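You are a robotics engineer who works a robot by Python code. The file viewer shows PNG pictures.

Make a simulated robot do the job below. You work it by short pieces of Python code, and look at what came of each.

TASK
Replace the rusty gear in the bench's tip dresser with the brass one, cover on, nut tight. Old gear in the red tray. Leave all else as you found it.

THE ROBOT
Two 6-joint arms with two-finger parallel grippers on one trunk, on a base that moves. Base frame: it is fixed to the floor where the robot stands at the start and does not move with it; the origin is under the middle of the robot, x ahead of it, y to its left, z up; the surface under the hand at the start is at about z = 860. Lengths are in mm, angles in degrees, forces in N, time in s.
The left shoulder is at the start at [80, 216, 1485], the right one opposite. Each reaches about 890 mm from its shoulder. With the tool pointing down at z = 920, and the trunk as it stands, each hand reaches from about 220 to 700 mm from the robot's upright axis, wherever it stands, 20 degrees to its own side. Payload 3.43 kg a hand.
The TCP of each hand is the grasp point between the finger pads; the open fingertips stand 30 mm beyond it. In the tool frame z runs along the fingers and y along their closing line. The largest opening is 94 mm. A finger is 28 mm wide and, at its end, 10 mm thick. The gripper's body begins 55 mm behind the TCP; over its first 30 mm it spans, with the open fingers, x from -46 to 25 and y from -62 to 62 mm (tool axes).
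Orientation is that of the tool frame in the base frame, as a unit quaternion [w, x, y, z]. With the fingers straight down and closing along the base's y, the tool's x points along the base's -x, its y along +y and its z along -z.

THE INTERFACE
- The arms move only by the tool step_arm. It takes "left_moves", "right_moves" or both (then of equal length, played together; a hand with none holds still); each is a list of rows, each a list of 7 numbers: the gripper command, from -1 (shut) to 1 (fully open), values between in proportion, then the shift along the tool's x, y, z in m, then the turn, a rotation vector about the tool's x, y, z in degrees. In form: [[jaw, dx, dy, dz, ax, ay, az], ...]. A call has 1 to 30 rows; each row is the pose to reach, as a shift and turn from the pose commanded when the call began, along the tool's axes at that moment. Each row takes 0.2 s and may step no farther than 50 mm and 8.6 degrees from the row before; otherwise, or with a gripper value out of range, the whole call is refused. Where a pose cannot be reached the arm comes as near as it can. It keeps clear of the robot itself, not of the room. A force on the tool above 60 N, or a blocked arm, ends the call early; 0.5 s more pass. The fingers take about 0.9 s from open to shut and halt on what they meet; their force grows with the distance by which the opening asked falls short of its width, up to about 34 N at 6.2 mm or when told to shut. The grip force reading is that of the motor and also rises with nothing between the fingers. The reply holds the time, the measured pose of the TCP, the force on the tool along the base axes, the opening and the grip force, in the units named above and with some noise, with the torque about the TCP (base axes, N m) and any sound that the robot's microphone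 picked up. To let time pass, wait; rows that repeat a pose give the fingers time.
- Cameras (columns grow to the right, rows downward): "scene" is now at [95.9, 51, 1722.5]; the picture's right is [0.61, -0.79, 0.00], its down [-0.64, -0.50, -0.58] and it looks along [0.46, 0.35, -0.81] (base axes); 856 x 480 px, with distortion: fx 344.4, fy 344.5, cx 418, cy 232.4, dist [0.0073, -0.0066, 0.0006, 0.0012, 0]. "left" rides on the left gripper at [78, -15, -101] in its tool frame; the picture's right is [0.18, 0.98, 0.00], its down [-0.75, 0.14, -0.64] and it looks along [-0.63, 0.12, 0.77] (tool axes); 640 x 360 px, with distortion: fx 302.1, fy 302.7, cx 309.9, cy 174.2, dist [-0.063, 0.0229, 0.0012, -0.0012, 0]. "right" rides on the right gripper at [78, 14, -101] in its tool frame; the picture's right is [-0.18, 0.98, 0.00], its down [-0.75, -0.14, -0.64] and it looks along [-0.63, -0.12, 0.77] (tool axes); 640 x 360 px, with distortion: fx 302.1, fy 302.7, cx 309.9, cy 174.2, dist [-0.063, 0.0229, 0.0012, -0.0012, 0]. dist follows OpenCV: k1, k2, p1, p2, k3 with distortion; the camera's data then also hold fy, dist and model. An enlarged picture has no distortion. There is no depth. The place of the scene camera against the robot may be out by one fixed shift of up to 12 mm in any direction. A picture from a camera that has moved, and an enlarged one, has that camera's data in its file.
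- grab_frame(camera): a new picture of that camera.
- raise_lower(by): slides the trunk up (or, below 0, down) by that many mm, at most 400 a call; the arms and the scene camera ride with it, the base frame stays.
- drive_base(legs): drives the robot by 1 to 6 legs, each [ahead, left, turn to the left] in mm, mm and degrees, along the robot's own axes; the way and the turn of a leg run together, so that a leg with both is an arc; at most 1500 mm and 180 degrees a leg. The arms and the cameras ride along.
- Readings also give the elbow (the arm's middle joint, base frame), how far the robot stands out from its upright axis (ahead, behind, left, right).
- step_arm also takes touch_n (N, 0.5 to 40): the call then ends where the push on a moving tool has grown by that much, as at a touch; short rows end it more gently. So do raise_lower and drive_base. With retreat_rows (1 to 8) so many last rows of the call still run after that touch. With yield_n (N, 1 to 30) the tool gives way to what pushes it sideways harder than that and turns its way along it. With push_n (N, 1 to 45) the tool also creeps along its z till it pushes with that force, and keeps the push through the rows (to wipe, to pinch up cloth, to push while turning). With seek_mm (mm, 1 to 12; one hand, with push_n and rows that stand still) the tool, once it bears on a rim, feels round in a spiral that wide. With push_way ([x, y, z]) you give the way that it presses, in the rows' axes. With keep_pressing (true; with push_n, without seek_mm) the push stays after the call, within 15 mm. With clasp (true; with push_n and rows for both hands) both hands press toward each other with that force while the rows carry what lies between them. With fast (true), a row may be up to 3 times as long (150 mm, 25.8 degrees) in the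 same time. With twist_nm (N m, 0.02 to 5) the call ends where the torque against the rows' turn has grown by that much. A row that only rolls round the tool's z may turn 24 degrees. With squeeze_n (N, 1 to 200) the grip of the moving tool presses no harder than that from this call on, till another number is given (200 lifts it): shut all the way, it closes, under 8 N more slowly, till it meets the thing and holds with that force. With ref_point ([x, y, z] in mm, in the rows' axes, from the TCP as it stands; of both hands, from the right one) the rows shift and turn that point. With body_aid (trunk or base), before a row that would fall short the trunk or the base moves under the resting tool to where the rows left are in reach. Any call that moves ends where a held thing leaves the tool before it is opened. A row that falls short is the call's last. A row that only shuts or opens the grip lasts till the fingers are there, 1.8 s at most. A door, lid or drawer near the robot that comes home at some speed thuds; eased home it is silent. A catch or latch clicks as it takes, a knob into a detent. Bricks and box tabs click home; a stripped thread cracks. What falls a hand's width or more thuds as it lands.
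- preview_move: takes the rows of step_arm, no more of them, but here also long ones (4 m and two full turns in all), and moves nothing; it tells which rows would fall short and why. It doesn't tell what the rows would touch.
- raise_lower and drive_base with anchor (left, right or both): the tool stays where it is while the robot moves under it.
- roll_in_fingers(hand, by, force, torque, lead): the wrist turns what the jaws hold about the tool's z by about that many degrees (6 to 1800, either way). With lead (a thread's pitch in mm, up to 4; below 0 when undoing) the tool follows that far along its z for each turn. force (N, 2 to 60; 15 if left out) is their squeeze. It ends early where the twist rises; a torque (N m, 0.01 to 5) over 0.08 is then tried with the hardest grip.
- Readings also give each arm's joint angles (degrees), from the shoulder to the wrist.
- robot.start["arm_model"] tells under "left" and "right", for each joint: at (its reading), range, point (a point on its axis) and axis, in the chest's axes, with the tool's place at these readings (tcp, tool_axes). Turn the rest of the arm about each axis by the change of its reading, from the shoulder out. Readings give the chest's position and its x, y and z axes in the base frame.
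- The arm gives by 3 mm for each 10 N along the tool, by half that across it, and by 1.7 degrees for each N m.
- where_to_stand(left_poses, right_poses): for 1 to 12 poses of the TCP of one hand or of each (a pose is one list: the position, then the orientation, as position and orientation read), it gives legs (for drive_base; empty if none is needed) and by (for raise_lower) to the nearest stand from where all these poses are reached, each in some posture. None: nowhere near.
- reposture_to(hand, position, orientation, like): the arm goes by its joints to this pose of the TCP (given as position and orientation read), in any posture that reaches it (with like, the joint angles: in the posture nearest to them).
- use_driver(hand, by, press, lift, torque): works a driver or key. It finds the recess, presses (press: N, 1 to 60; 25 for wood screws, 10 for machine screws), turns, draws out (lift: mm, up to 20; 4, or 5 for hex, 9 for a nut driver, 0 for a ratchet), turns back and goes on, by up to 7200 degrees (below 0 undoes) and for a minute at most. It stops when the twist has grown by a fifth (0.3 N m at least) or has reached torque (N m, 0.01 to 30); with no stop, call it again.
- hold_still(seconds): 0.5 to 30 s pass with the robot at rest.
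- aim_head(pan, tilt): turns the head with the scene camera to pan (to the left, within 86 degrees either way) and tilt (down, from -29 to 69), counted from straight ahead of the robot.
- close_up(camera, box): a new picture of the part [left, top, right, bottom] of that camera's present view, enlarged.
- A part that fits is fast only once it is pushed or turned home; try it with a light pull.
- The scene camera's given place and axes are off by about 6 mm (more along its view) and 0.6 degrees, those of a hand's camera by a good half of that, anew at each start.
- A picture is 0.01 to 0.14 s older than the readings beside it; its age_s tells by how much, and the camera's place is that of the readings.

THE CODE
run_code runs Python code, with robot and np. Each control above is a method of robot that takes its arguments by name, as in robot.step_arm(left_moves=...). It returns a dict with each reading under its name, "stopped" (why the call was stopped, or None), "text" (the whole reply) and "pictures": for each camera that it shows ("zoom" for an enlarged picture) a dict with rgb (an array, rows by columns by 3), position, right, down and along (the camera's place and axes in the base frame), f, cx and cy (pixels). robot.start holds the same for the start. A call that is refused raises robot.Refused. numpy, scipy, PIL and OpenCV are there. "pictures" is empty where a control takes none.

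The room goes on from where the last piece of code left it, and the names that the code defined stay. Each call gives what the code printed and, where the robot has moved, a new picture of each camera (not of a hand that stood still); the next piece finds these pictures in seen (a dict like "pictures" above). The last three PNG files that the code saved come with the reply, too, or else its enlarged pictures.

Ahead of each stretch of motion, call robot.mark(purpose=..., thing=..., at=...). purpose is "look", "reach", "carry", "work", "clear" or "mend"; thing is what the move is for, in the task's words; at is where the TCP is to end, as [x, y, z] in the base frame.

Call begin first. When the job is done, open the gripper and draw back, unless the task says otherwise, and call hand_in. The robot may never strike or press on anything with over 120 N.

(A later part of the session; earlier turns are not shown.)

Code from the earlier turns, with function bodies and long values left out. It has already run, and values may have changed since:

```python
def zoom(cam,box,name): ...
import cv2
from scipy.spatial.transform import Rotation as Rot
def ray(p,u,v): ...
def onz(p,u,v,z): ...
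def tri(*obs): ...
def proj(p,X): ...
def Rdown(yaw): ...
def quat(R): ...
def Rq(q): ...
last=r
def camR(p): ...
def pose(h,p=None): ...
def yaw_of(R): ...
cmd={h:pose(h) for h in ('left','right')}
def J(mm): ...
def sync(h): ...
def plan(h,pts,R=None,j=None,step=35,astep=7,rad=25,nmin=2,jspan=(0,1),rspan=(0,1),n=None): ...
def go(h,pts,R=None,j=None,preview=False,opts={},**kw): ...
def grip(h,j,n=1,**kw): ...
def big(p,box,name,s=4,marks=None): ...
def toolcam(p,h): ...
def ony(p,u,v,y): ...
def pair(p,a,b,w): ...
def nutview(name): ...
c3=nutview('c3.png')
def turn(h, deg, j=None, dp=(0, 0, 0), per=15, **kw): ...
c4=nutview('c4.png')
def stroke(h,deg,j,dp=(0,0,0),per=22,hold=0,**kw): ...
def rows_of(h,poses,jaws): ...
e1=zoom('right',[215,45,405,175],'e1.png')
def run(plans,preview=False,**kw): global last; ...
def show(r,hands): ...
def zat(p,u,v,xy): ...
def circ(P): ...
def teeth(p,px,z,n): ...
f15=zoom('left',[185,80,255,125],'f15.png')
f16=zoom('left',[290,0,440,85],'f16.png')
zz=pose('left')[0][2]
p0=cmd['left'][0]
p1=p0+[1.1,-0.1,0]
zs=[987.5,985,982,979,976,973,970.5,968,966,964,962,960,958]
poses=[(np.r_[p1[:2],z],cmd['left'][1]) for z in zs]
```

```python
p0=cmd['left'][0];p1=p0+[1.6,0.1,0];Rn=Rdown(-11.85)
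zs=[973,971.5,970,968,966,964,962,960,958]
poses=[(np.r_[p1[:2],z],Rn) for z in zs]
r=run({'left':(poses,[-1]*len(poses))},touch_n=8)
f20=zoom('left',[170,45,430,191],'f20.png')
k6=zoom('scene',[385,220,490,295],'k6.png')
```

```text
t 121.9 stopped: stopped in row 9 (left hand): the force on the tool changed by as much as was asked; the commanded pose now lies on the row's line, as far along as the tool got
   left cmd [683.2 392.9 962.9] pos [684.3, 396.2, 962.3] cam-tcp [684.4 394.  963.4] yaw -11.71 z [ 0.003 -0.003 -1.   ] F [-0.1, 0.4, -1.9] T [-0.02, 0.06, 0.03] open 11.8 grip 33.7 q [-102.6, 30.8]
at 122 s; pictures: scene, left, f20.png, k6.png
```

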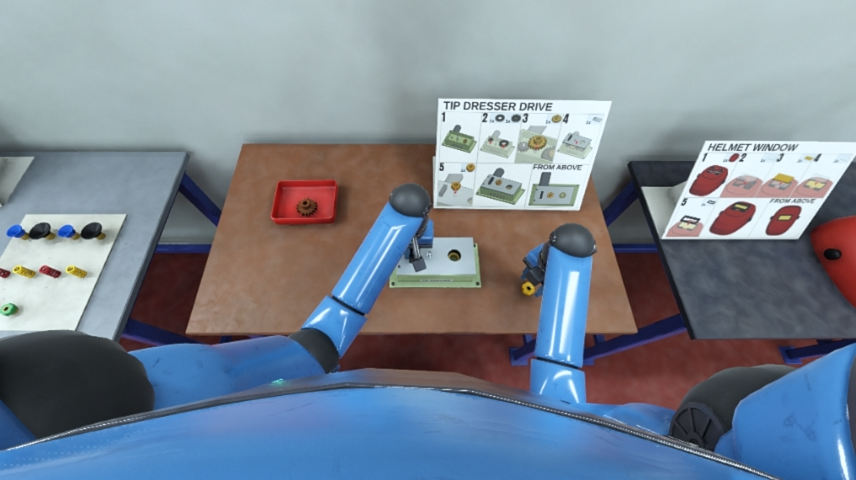

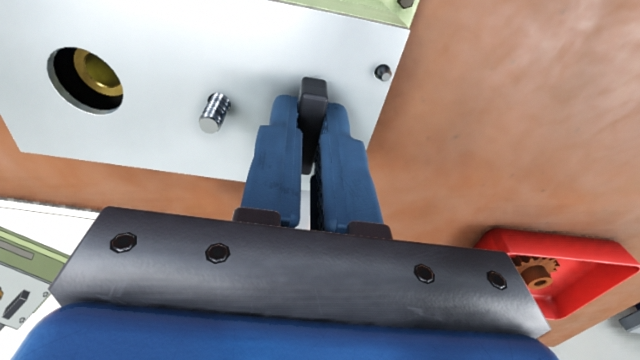

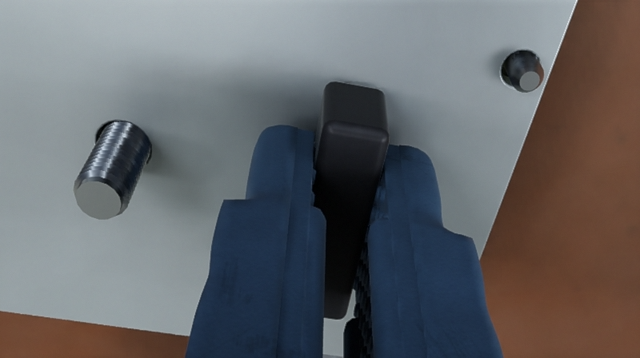

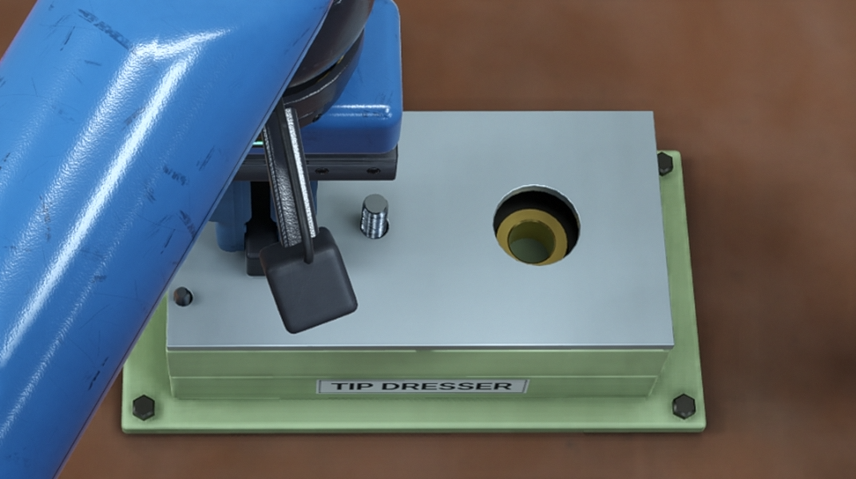

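```python
robot.mark(purpose='clear',thing='cover',at=[680,660,1005])
r=grip('left',J(30))
p0=cmd['left'][0]
r=go('left',[[p0[0],p0[1],1010],[680,660,1005]],j=1.0,jspan=(0.25,1),rad=20,step=42)
k7=zoom('scene',[385,210,490,295],'k7.png')
robot.mark(purpose='reach',thing='nut',at=[556,121,899])
r=go('right',[[556.3,121.2,898.8]],step=11)
n1=nutview('n1.png')
```

```text
t 122.6 stopped: None
   left_mean force : [0.04, 0.26, -0.19]
   right_mean force : [-0.01, 0.08, 0.02]
   left cmd [683.2 392.9 962.9] pos [684.4, 395.8, 961.8] cam-tcp [684.8 394.1 962. ] yaw -11.78 z [ 0.003  0.005 -1.   ] F [0.5, -0.6, -0.1] T [0.0, -0.01, 0.03] open 29.6 grip 0.1 q [-102.7, 30.9]
t 125.4 stopped: None
   left cmd [ 680.  660. 1005.] pos [679.4, 660.5, 1005.1] cam-tcp [ 680.1  660.7 1004.4] yaw -11.79 z [-0.     0.006 -1.   ] F [-0.4, -0.1, -0.7] T [-0.01, -0.05, 0.0] open 93.3 grip 0.1 q [-113.0, -8.7]
t 126.9 stopped: None
   right cmd [556.3 121.2 898.8] pos [554.4, 117.3, 898.8] cam-tcp [554.8 120.5 897.7] yaw 109.89 z [ 0.004  0.001 -1.   ] F [-0.3, 0.7, -0.5] T [-0.01, 0.0, -0.02] open 40.6 grip 0.1 q [-93.5, -136.1]
at 127 s; pictures: scene, right, left, k7.png, n1.png
```

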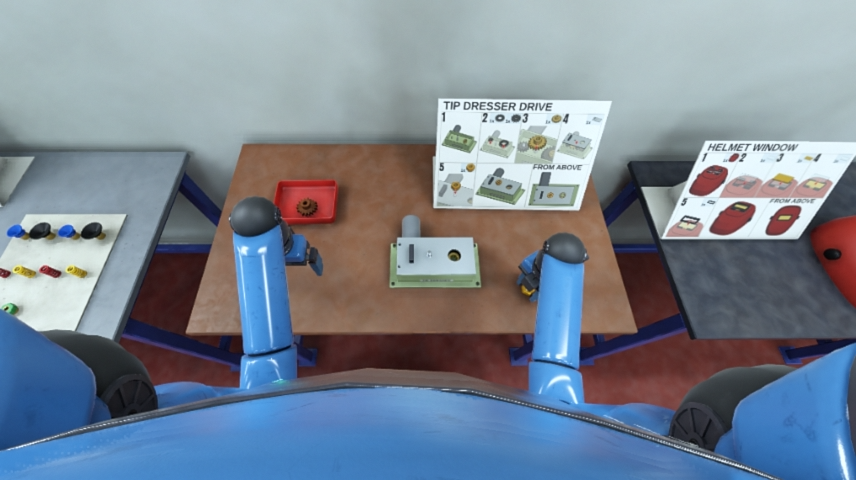

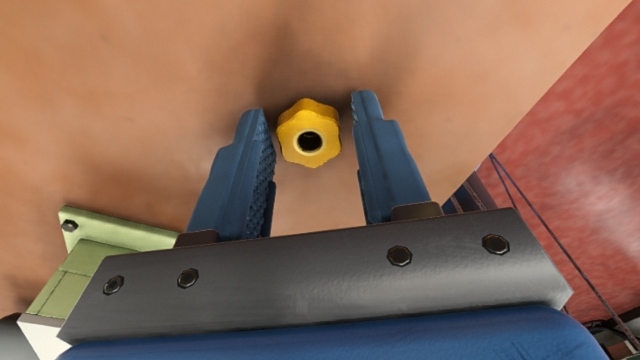

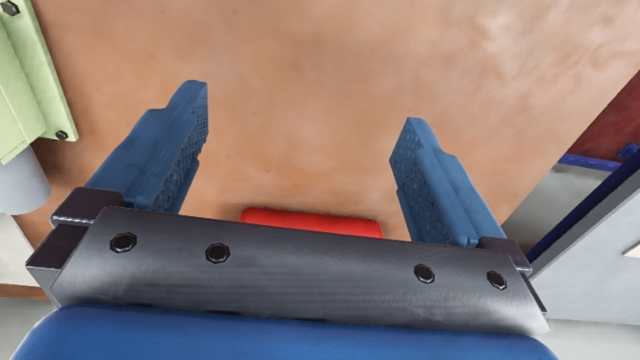

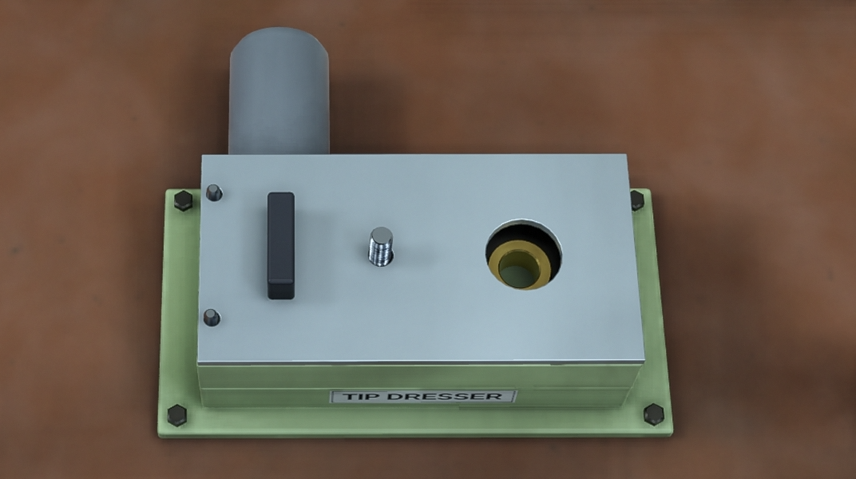

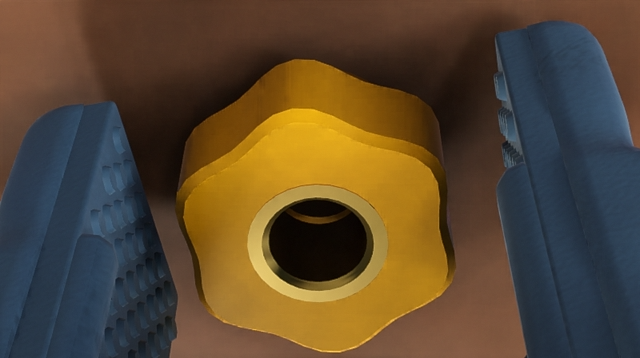

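```python
p0,Ra=cmd['right']
r=run({'right':([(p0+[0.2,0.8,0],Ra)]*2,[-1,-1])})
n2=nutview('n2.png')
if not r['stopped'] and 28<r['right_opening']<33:
    robot.mark(purpose='carry',thing='nut',at=[674.3,353.8,973])
    r=go('right',[[556.5,122,1005],[674.0,353.8,998]],Rdown(170),rad=55,step=40,rspan=(0.1,1))
n3=zoom('right',[215,45,405,175],'n3.png')
```

```text
t 127.8 stopped: None
   right cmd [556.5 122.  898.8] pos [556.5, 118.8, 898.3] cam-tcp [557.8 120.2 898.7] yaw 109.91 z [ 0.004  0.002 -1.   ] F [-0.2, 0.7, -0.1] T [-0.01, 0.02, -0.01] open 30.5 grip 34.5 q [-93.5, -135.9]
t 130.9 stopped: None
   right cmd [674.  353.8 998. ] pos [671.8, 350.2, 1001.5] cam-tcp [ 670.9  351.8 1000.4] yaw 170.03 z [ 0.003  0.004 -1.   ] F [0.0, -0.1, -0.1] T [-0.01, -0.02, -0.02] open 30.5 grip 34.0 q [-109.2, -157.3]
at 131 s; pictures: scene, right, n2.png, n3.png
```

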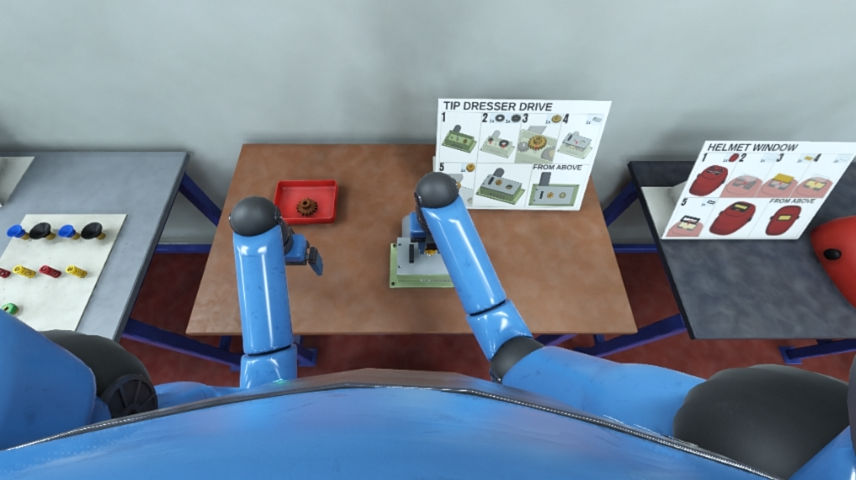

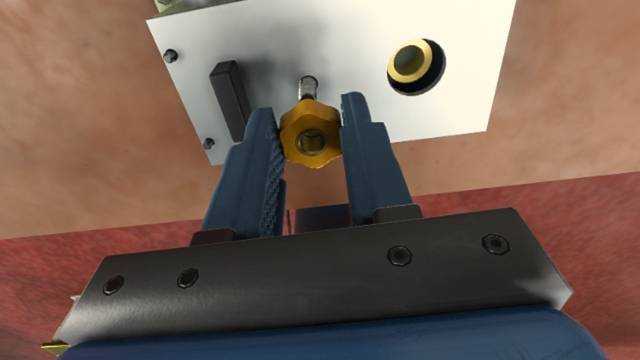

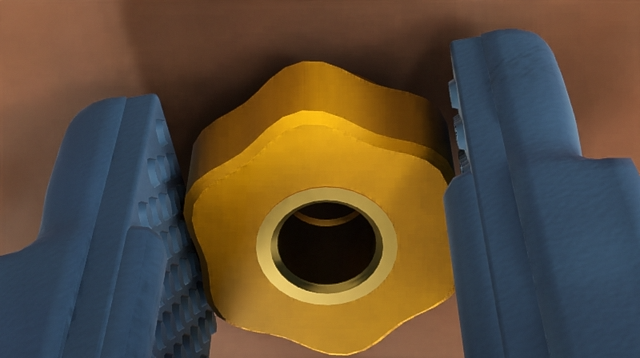

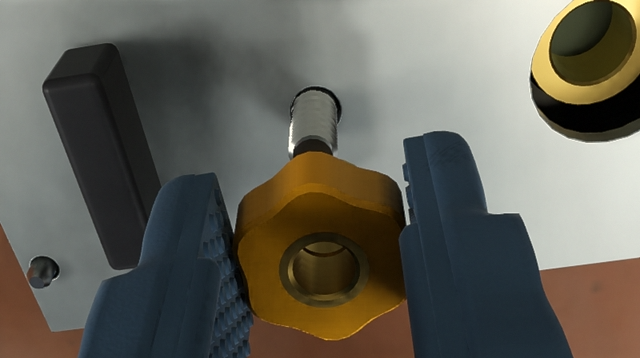

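```python
n4=zoom('right',[265,62,355,113],'n4.png')
tn2=toolcam(n2,'right');tn3=toolcam(n3,'right');te1=toolcam(e1,'right');tn4=toolcam(n4,'right')
for z in (11,12,13): print(z,onz(tn2,327,245.5,z),np.linalg.norm(onz(tn2,256,245.5,z)-onz(tn2,398,245.5,z)))
print('ref base',onz(te1,324,119,999.4-931.5),'now',onz(tn3,316,108.5,1000.9-931.5))
print('stud top near edge',onz(tn3,313,139,1000.9-952))
print('pins ref',onz(te1,51,289,999.4-937.5),'now',onz(tn3,39,280,1000.9-937.5))
a=np.linspace(0,2*np.pi,24,endpoint=False)
big(n4,(0,0,640,358),'n4b.png',2,np.r_[proj(tn4,np.c_[3.3+3.9*np.cos(a),1.3+3.9*np.sin(a),np.full(24,48.9)]),proj(tn4,np.c_[3.3+5*np.cos(a),1.3+5*np.sin(a),np.full(24,69.4)])])
```

```text
11 [ 4.05  1.44 11.  ] 14.921637112504799
12 [ 3.386  1.323 12.   ] 15.055104349647062
13 [ 2.722  1.206 13.   ] 15.18857158678932
ref base [ 4.776  1.793 67.9  ] now [ 6.789  0.411 69.4  ]
stud top near edge [ 9.419  0.372 48.9  ]
pins ref [-22.995 -70.717  61.9  ] now [-20.869 -73.327  63.4  ]
at 131 s; pictures: n4.png, n4b.png
```

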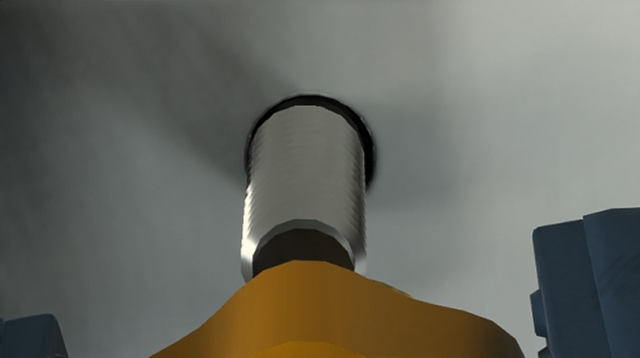

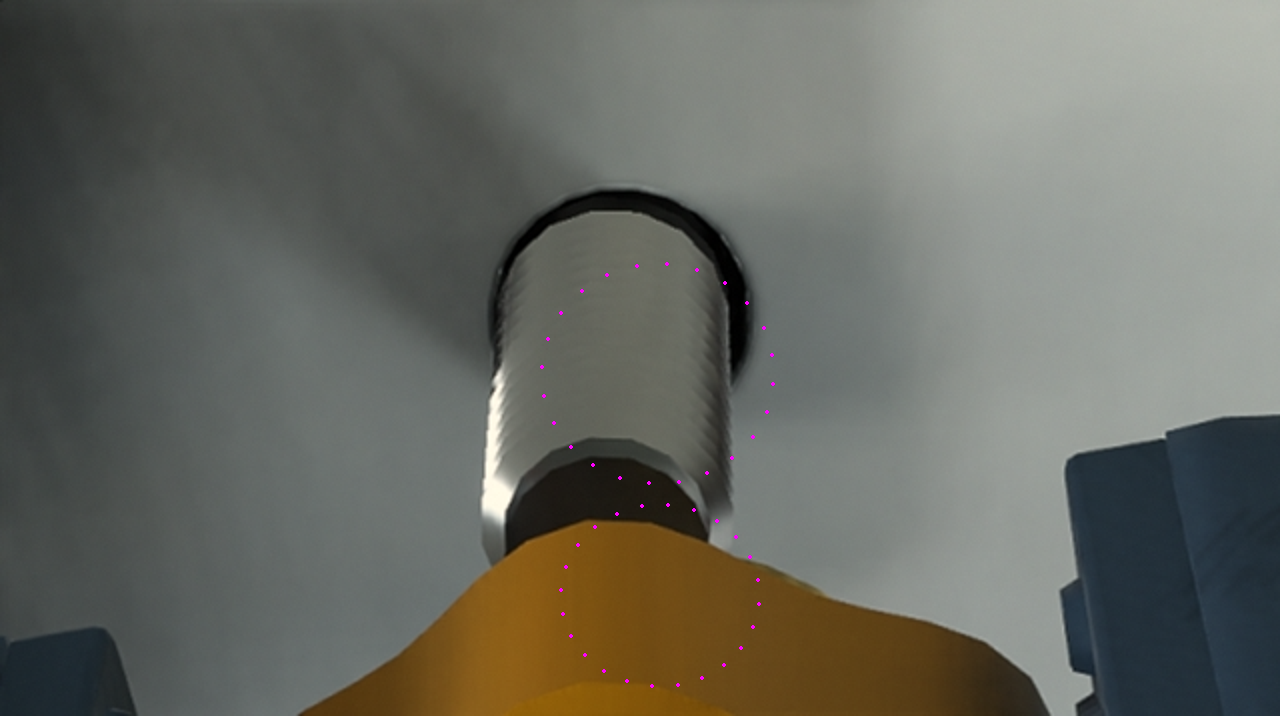

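```python
r=go('right',[[675.3,354.2,988]],step=4,opts=dict(touch_n=4))
n5=zoom('right',[265,62,355,113],'n5.png');tn5=toolcam(n5,'right')
zz=(pose('right')[0][2]+r['right_position'][2])/2
big(n5,(0,0,640,358),'n5b.png',2,proj(tn5,np.c_[3.7+5*np.cos(a),1.3+5*np.sin(a),np.full(24,zz-931.5)]))
n6=zoom('right',[215,45,405,175],'n6.png')
```

```text
t 132.0 stopped: None
   right cmd [675.3 354.2 988. ] pos [671.9, 351.5, 988.5] cam-tcp [673.6 351.3 988.3] yaw 169.92 z [ 0.002  0.001 -1.   ] F [-0.3, -0.4, -0.6] T [0.0, -0.03, 0.01] open 30.5 grip 34.0 q [-107.1, -157.2]
at 132 s; pictures: scene, right, n5.png, n5b.png, n6.png
```

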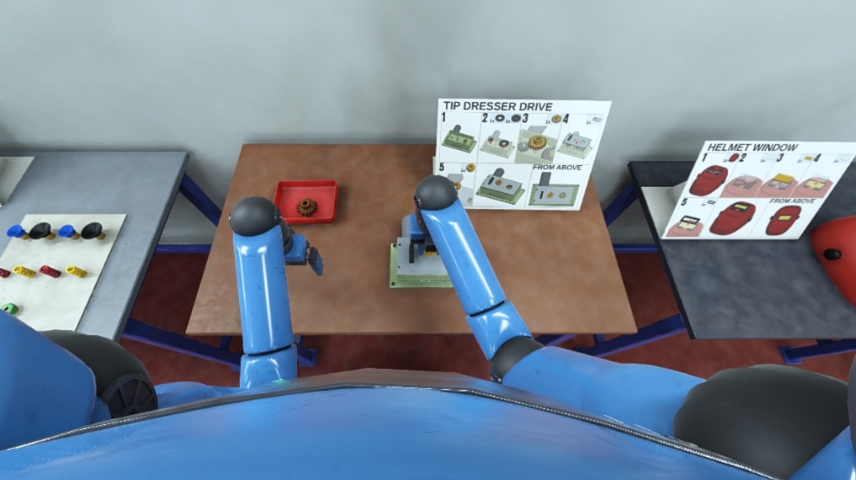

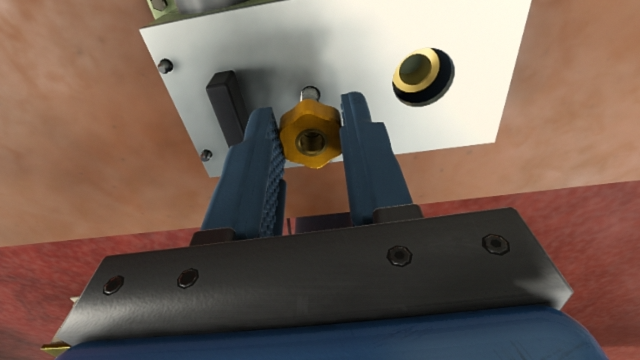

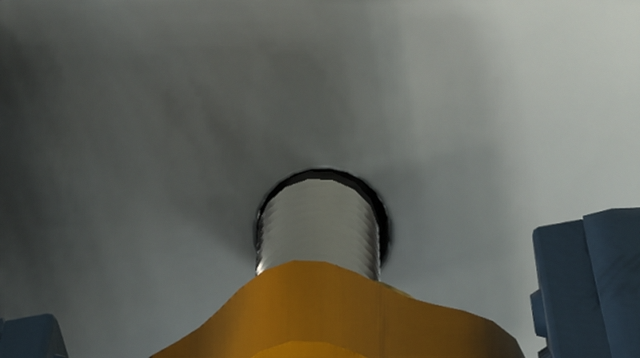

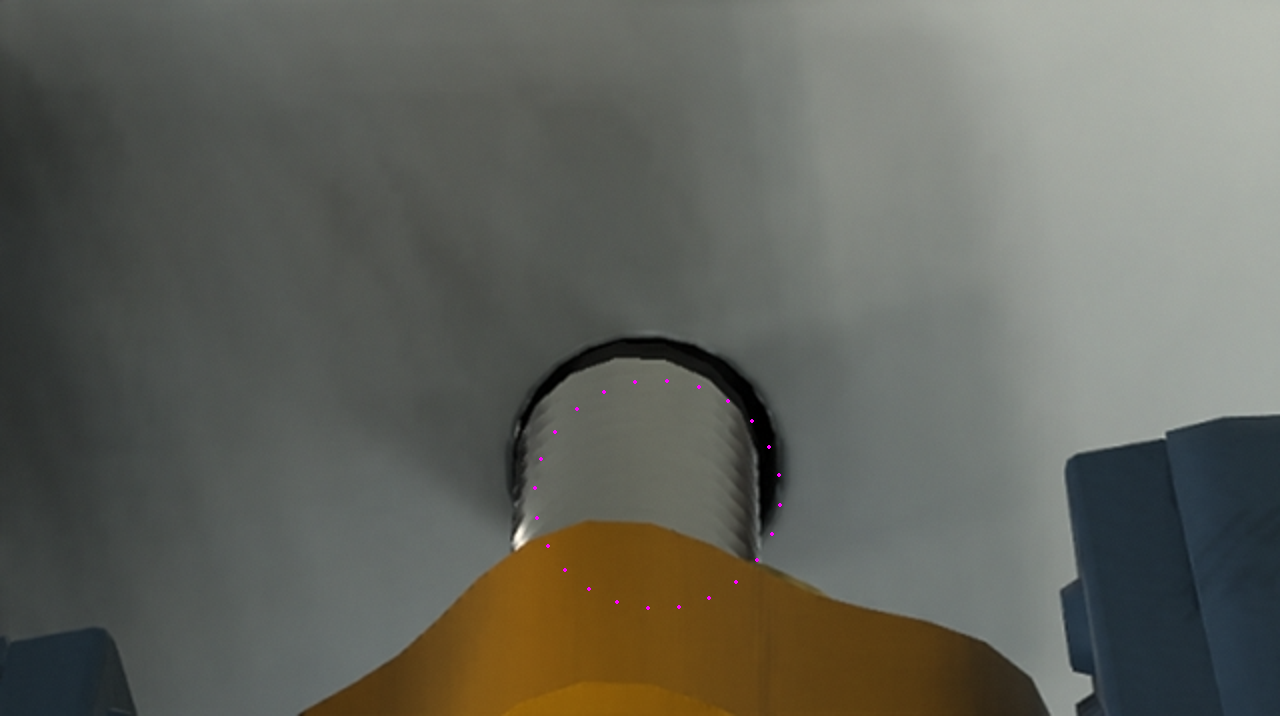

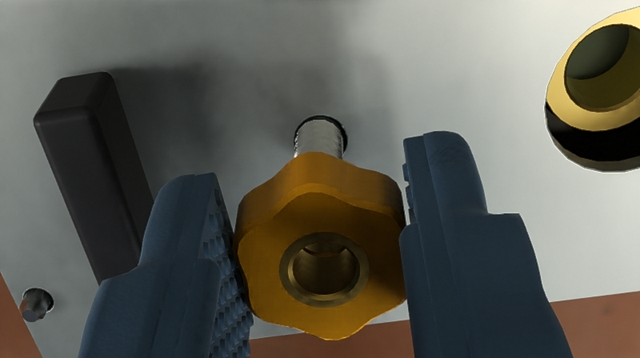

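```python
zs=[986.5,985,983,981,979,977,975,973,971,969,967]
poses=[(np.array([676.2,354.6,z]),cmd['right'][1]) for z in zs]
r=run({'right':(poses,[-1]*len(poses))},touch_n=5)
n7=nutview('n7.png')
```

```text
t 134.9 stopped: stopped in row 11 (right hand): the force on the tool changed by as much as was asked; the commanded pose now lies on the row's line, as far along as the tool got
   right cmd [676.2 354.6 970.9] pos [675.5, 352.1, 970.2] cam-tcp [676.2 353.2 971.6] yaw 169.94 z [ 0.003  0.001 -1.   ] F [0.1, -0.6, 0.5] T [0.02, 0.01, 0.01] open 30.5 grip 34.1 q [-103.8, -157.2]
at 135 s; pictures: scene, right, n7.png
```

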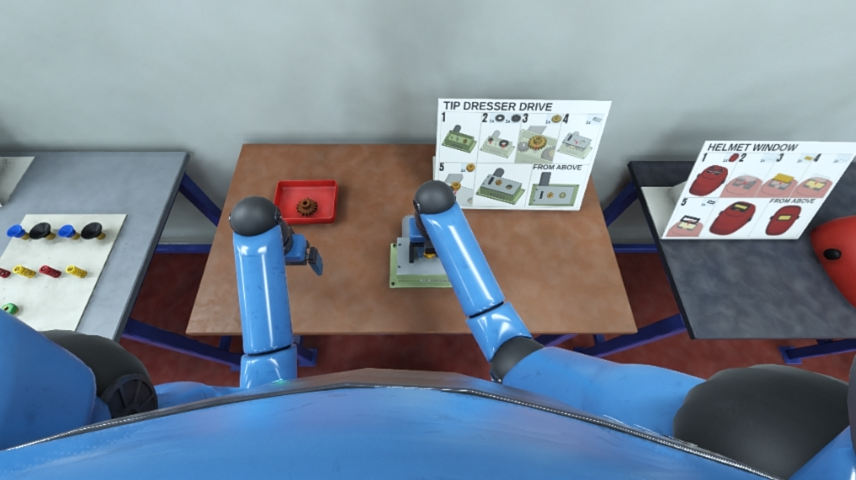

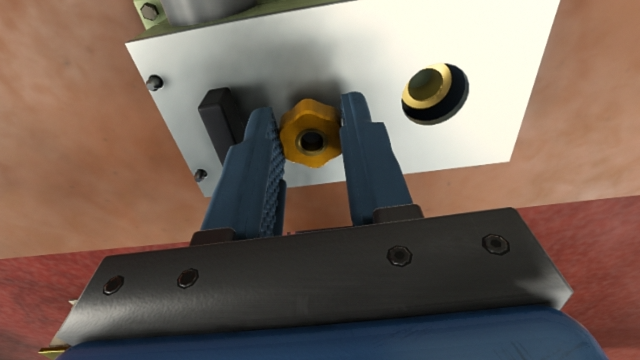

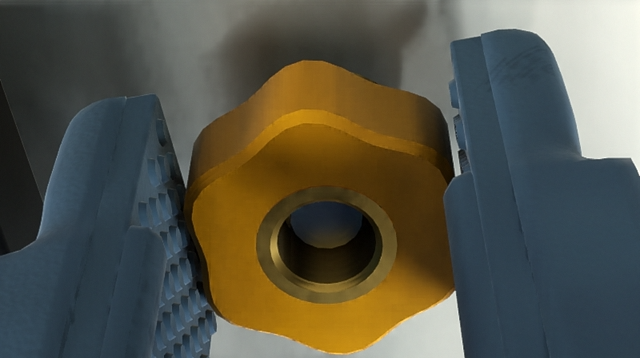

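```python
robot.mark(purpose='work',thing='nut',at=[675.5,354.5,965])
p0,Ra=cmd['right'];off=np.array([-0.7,0.1,0]);ax=p0+Ra.apply(off)
poses=[];n=17
for i in range(1,n+1):
    R=Ra*Rot.from_rotvec([0,0,300*i/n],degrees=True)
    poses.append((ax-R.apply(off)+[0,0,-1.25*i/n-1.2*min(1,i/4)],R))
poses+=[poses[-1]]*2
r=run({'right':(poses,[-1]*len(poses))},twist_nm=0.25)
done=300
n8=nutview('n8.png')
```

```text
t 138.9 stopped: None
   left_mean force : [-0.25, -0.17, -0.05]
   right_mean force : [1.1, 4.43, 0.33]
   right cmd [675.9 355.2 968.4] pos [675.4, 353.6, 970.6] cam-tcp [675.4 352.7 968.9] yaw -130.09 z [ 0.002  0.005 -1.   ] F [1.2, 5.0, -2.1] T [0.0, -0.04, 0.03] open 30.5 grip 34.2 q [-103.7, 143.0]
at 139 s; pictures: scene, right, n8.png
```

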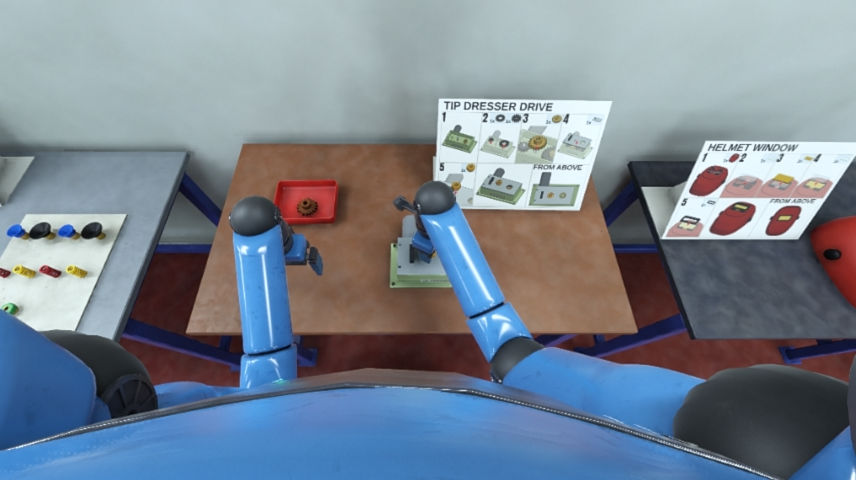

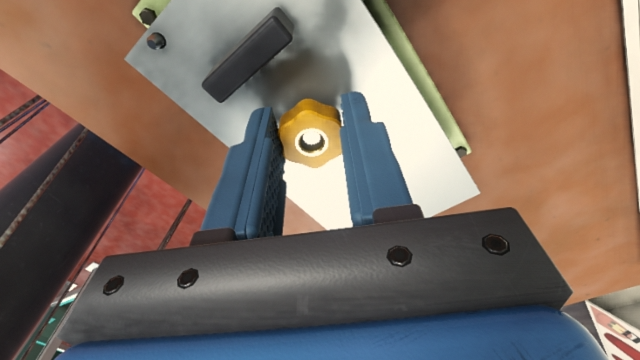

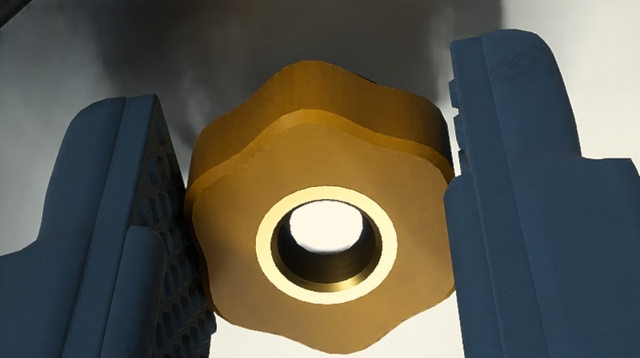

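```python
AX=np.array([675.7,355.0])
for i in range(3):
    zg=965.4+6.5-1.5*done/360
    r=stroke('right',-300,J(41),dp=np.r_[AX,zg]-cmd['right'][0])
    if r['stopped']: break
    r=stroke('right',300,-1,dp=(0,0,-1.25),twist_nm=0.25)
    c=nutview('d%d.png'%i)
    if r['stopped']: break
    done+=300
    AX=AX+np.clip(0.07*np.array(r['right_contact_force'][:2]),-.5,.5)
print(done,AX)
```

```text
t 143.2 stopped: None
   right cmd [675.7 355.  970.6] pos [675.4, 351.9, 972.1] cam-tcp [674.7 351.9 971.1] yaw 170.05 z [ 0.003 -0.002 -1.   ] F [0.4, 0.4, 0.0] T [0.01, -0.01, 0.03] open 40.8 grip 0.0 q [-104.1, -157.2]
t 146.9 stopped: None
   right cmd [675.7 355.  969.4] pos [675.0, 352.7, 969.4] cam-tcp [673.6 352.5 968.1] yaw -130.04 z [ 0.003  0.006 -1.   ] F [-1.8, 3.2, 0.7] T [-0.03, -0.02, -0.01] open 30.9 grip 34.6 q [-103.7, 142.9]
t 150.8 stopped: None
   right cmd [675.6 355.2 969.4] pos [675.4, 352.6, 969.3] cam-tcp [675.  352.9 969.3] yaw 169.89 z [ 0.     0.003 -1.   ] F [0.8, -1.0, 0.4] T [-0.02, -0.03, 0.0] open 41.0 grip 0.0 q [-103.8, -157.1]
t 154.7 stopped: None
   right cmd [675.6 355.2 968.2] pos [674.9, 352.4, 968.1] cam-tcp [673.9 352.4 968.5] yaw -130.37 z [ 0.001  0.004 -1.   ] F [-0.5, 2.1, -0.5] T [-0.03, 0.04, 0.04] open 30.7 grip 33.9 q [-103.5, 143.2]
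t 158.6 stopped: None
   right cmd [675.5 355.4 968.2] pos [674.5, 352.4, 967.8] cam-tcp [674.8 353.3 968.3] yaw 170.03 z [ 0.004  0.001 -1.   ] F [-0.5, -0.3, -0.2] T [0.03, 0.0, 0.01] open 40.7 grip 0.0 q [-103.5, -157.1]
t 162.5 stopped: None
   right cmd [675.5 355.4 966.9] pos [674.6, 352.1, 967.4] cam-tcp [675.4 351.6 968.6] yaw -130.08 z [ 0.002  0.001 -1.   ] F [-0.2, -0.9, 2.5] T [0.01, 0.0, 0.01] open 30.6 grip 34.0 q [-103.4, 143.0]
1200 [675.525 355.308]
at 162 s; pictures: scene, d0.png, d1.png, d2.png
```

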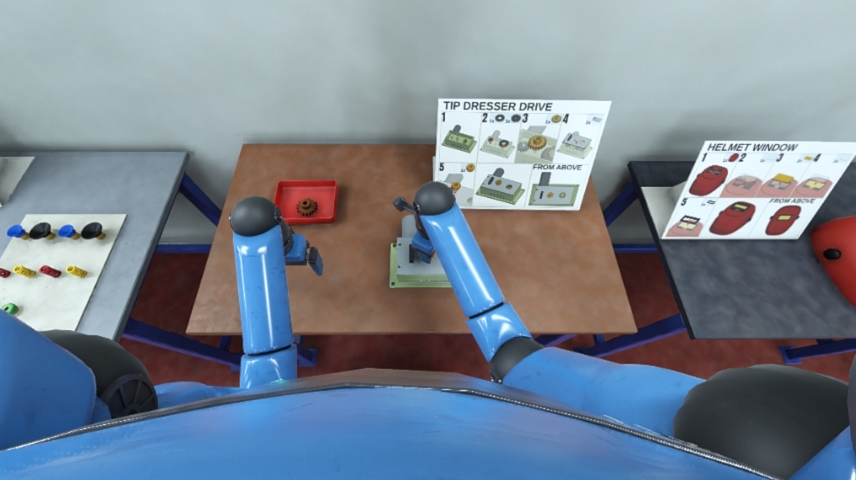

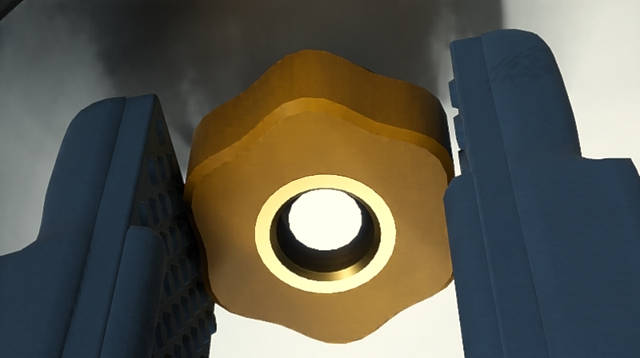

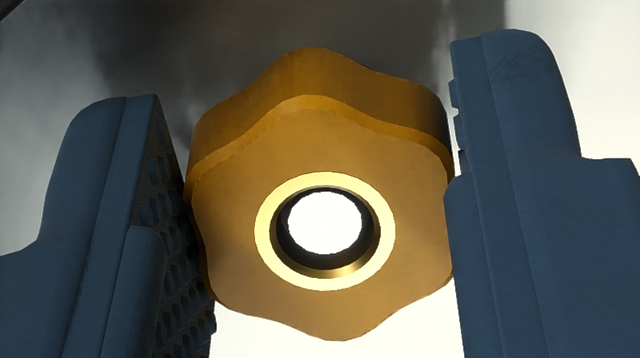

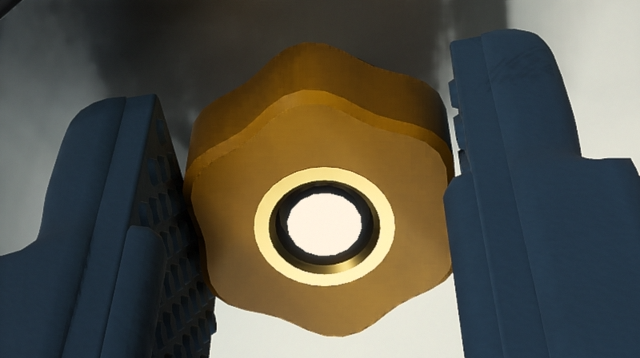

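```python
r=stroke('right',-300,J(41),dp=np.r_[AX+[0.2,0],966.5]-cmd['right'][0])
p0,Ra=cmd['right']
angs=[0]+list(np.linspace(21,210,10))+list(np.arange(222,321,8))
poses=[(p0+[0,0,-1.5*x/360],Ra*Rot.from_rotvec([0,0,x],degrees=True)) for x in angs]
r=run({'right':(poses,[-1]*len(poses))},twist_nm=0.3)
n9=nutview('n9.png')
```

```text
t 166.4 stopped: None
   right cmd [675.7 355.3 966.5] pos [675.3, 352.7, 966.7] cam-tcp [675.5 353.3 967.9] yaw 170.18 z [ 0.008  0.002 -1.   ] F [0.8, 0.1, -0.2] T [0.02, -0.02, -0.01] open 40.9 grip 0.0 q [-103.1, -157.3]
t 170.8 stopped: stopped in row 18 (right hand): the torque grew by the amount asked; the commanded pose is now the measured one
   right cmd [675.7 355.3 965.4] pos [674.5, 352.8, 966.1] cam-tcp [673.7 352.6 966.6] yaw -86.10 z [-0.003  0.002 -1.   ] F [-0.6, -0.6, 0.3] T [-0.05, 0.31, -0.26] open 30.9 grip 34.0 q [-103.2, 98.9]
at 171 s; pictures: scene, right, n9.png
```

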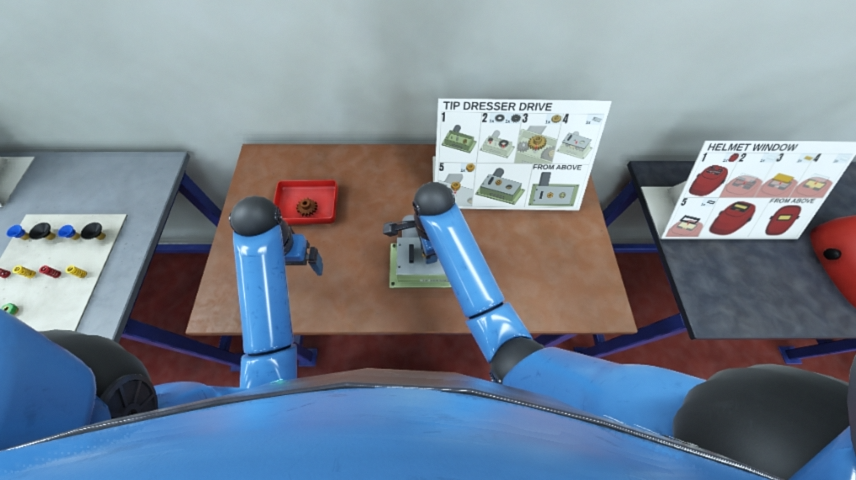

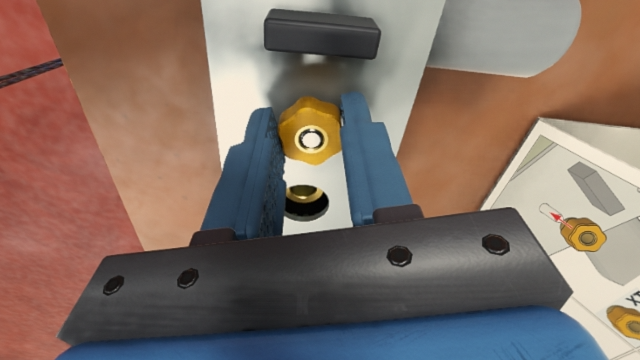

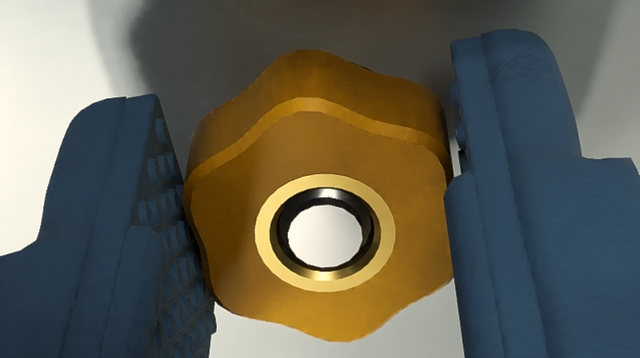

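```python
sync('right')
def snug(deg,lim):
    p0,Ra=cmd['right'];n=int(np.ceil(deg/1.5))
    poses=[(p0,Ra*Rot.from_rotvec([0,0,deg*i/n],degrees=True)) for i in range(1,n+1)]
    return run({'right':(poses,[-1]*n)},twist_nm=lim)
r=snug(6,1.0)
n10=nutview('n10.png')
```

```text
t 172.1 stopped: None
   right cmd [673.7 352.6 966.6] pos [674.5, 352.9, 966.0] cam-tcp [675.3 352.1 967. ] yaw -90.62 z [-0.002  0.002 -1.   ] F [-0.3, -0.7, 1.0] T [0.0, -0.04, 0.38] open 30.9 grip 34.1 q [-103.2, 103.6]
at 172 s; pictures: scene, right, n10.png
```

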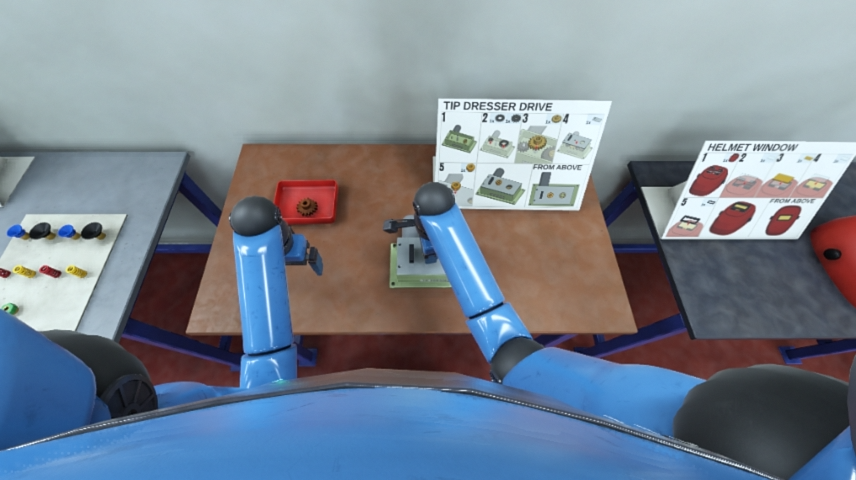

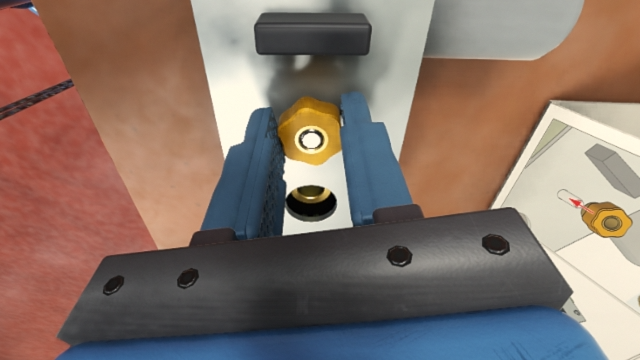

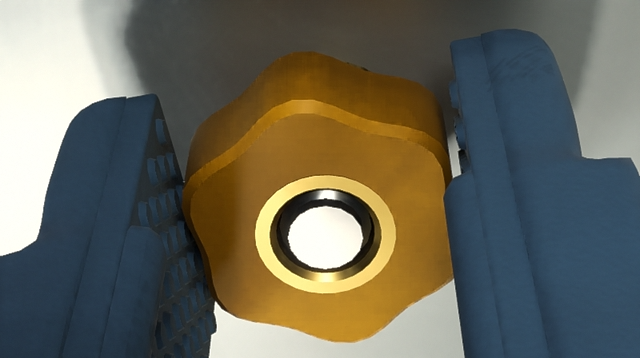

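```python
r=snug(7,0.6)
n11=nutview('n11.png')
```

```text
t 173.3 stopped: None
   right cmd [673.7 352.6 966.6] pos [674.0, 353.6, 966.2] cam-tcp [674.9 353.3 966.5] yaw -97.94 z [ 0.001  0.002 -1.   ] F [1.1, -0.4, 0.6] T [0.03, -0.05, 0.22] open 30.5 grip 34.6 q [-103.1, 111.0]
at 173 s; pictures: scene, right, n11.png
```

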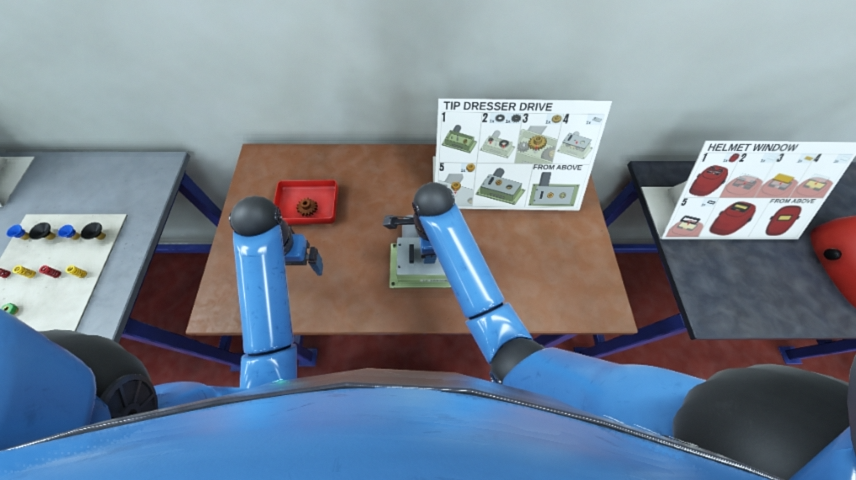

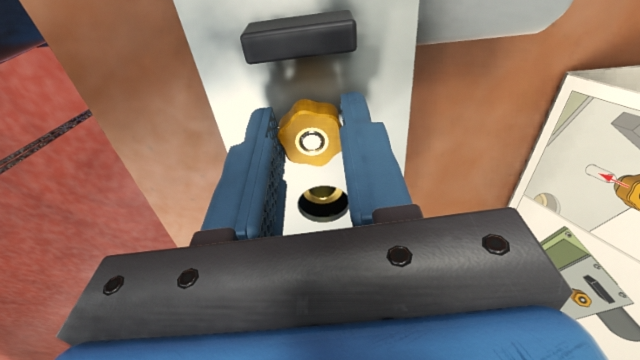

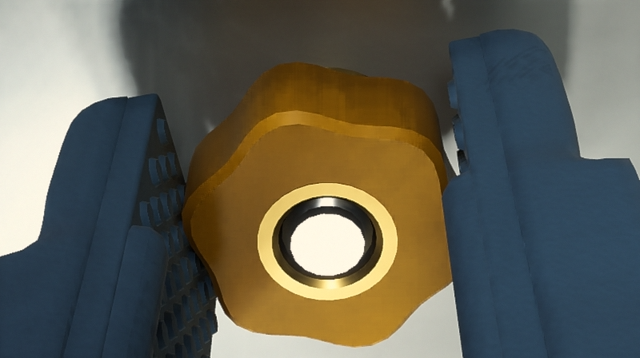

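```python
def nutphase(p,cu,cv,z=13):
    tp=toolcam(p,'right');c=onz(tp,cu,cv,z)
    im=np.array(p['rgb']).astype(np.float32)
    hsv=cv2.cvtColor(im.astype(np.uint8),cv2.COLOR_RGB2HSV)
    m=((hsv[...,0]>10)&(hsv[...,0]<32)&(hsv[...,1]>120)).astype(np.float32)
    th=np.radians(np.arange(125,236,2));rr=np.arange(11,19,.05);out=[]
    for t in th:
        uv=proj(tp,np.c_[c[0]+rr*np.cos(t),c[1]+rr*np.sin(t),np.full(len(rr),z)])
        v=cv2.remap(m,uv[:,0].astype(np.float32)[None],uv[:,1].astype(np.float32)[None],cv2.INTER_LINEAR)[0]
        out.append(11+v.sum()*.05)
    A=np.c_[np.ones(len(th)),np.cos(th),np.sin(th),np.cos(6*th),np.sin(6*th)];s=np.linalg.lstsq(A,out,rcond=None)[0]
    ph=np.degrees(np.arctan2(s[4],s[3]))/6
    y=yaw_of(pose('right',p)[1]);return round(ph,1),round(y,1),round((y-ph)%60,1)
print(nutphase(c3,324,231),nutphase(c4,324,231.5),nutphase(n9,325,232.5),nutphase(n10,326,234),nutphase(n11,328,241.5))
print([l for l in last['text'].split('\n') if 'sound' in l.lower() or 'heard' in l.lower()])
```

```text
(np.float64(1.6), np.float64(-9.8), np.float64(48.5)) (np.float64(1.2), np.float64(50.1), np.float64(48.9)) (np.float64(0.3), np.float64(-86.1), np.float64(33.6)) (np.float64(-1.8), np.float64(-90.6), np.float64(31.1)) (np.float64(-8.7), np.float64(-97.9), np.float64(30.8))
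[]
at 173 s; pictures: none, as the robot has not moved
```

```python
robot.mark(purpose='clear',thing='nut',at=[590,150,1010])
r=grip('right',J(46))
p0=cmd['right'][0]
pts=[[p0[0],p0[1],1015],[590,150,1010]]
r=go('right',pts,Rdown(-50),j=1.0,jspan=(0.3,1),rspan=(0.2,1),rad=18,step=40)
v1=zoom('scene',[385,210,490,295],'v1.png')
v2=zoom('scene',[255,165,355,235],'v2.png')
v3=zoom('scene',[180,90,650,345],'v3.png')
```

```text
t 174.0 stopped: None
   left_mean force : [-0.03, -0.37, 0.23]
   right_mean force : [1.61, 0.1, 0.52]
   right cmd [673.7 352.6 966.6] pos [673.0, 354.2, 966.0] cam-tcp [673.9 354.7 964.5] yaw -98.39 z [ 0.001  0.001 -1.   ] F [-0.1, 0.3, -0.3] T [-0.03, 0.02, 0.01] open 45.5 grip 0.0 q [-103.1, 111.5]
t 176.9 stopped: None
   right cmd [ 590.  150. 1010.] pos [592.1, 148.2, 1007.4] cam-tcp [ 593.5  147.8 1006.8] yaw -49.34 z [ 0.002  0.004 -1.   ] F [0.4, 0.5, -0.2] T [0.01, 0.04, 0.0] open 94.0 grip 0.1 q [-112.9, 30.6]
at 177 s; pictures: scene, right, v1.png, v2.png, v3.png
```

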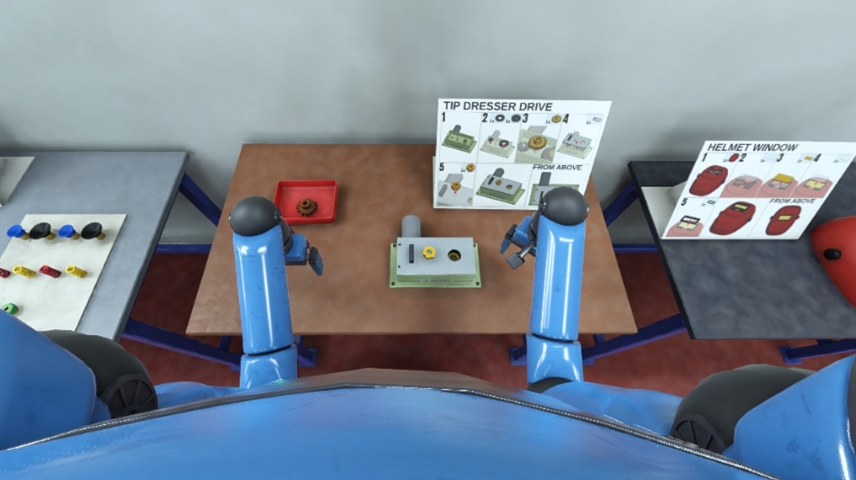

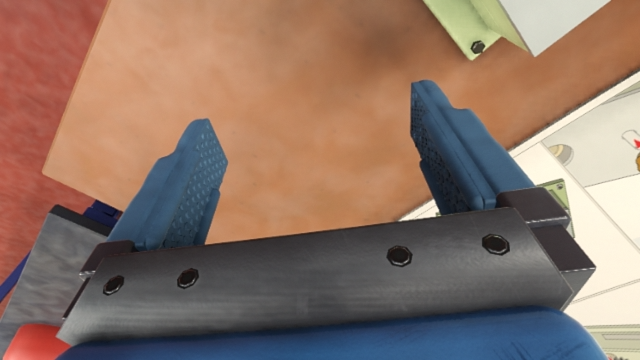

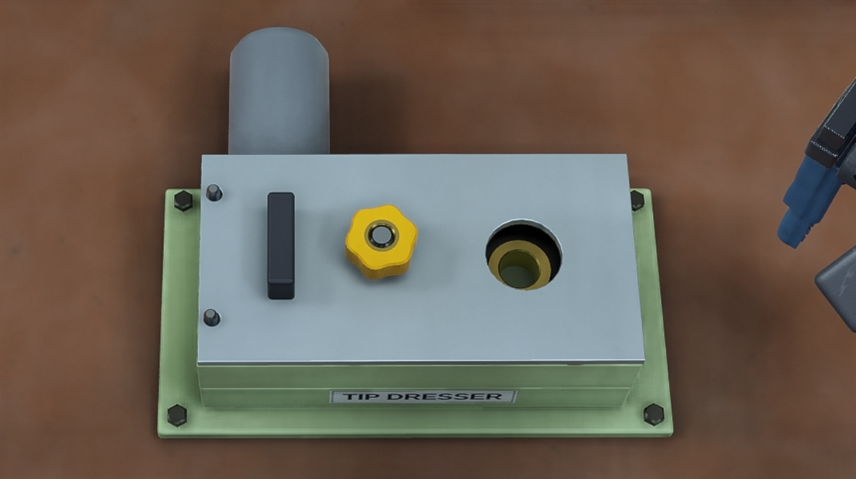

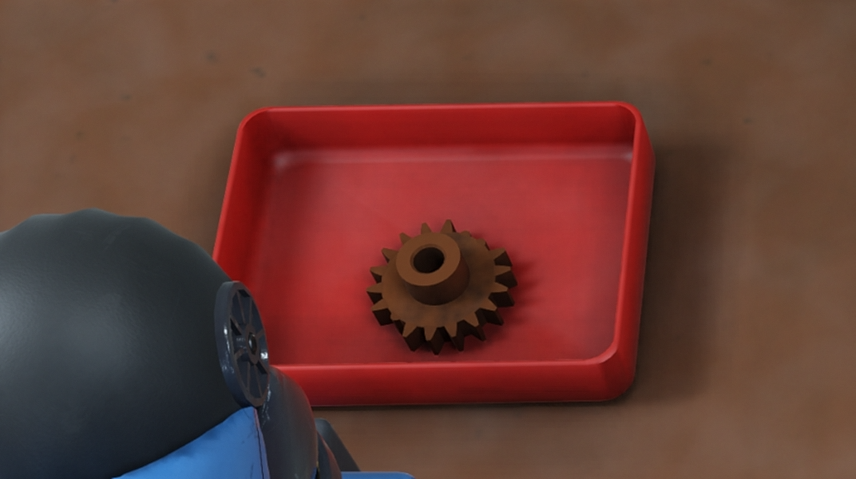

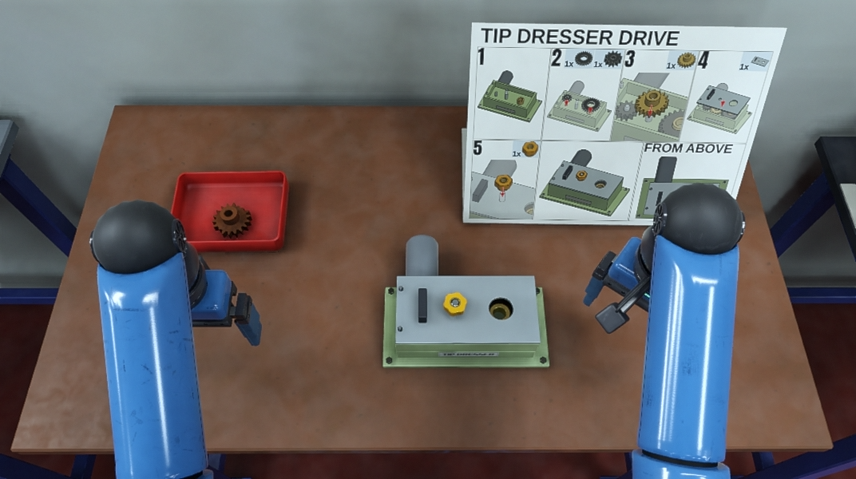

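Request:
hand_in()

```text
Handed in.
```

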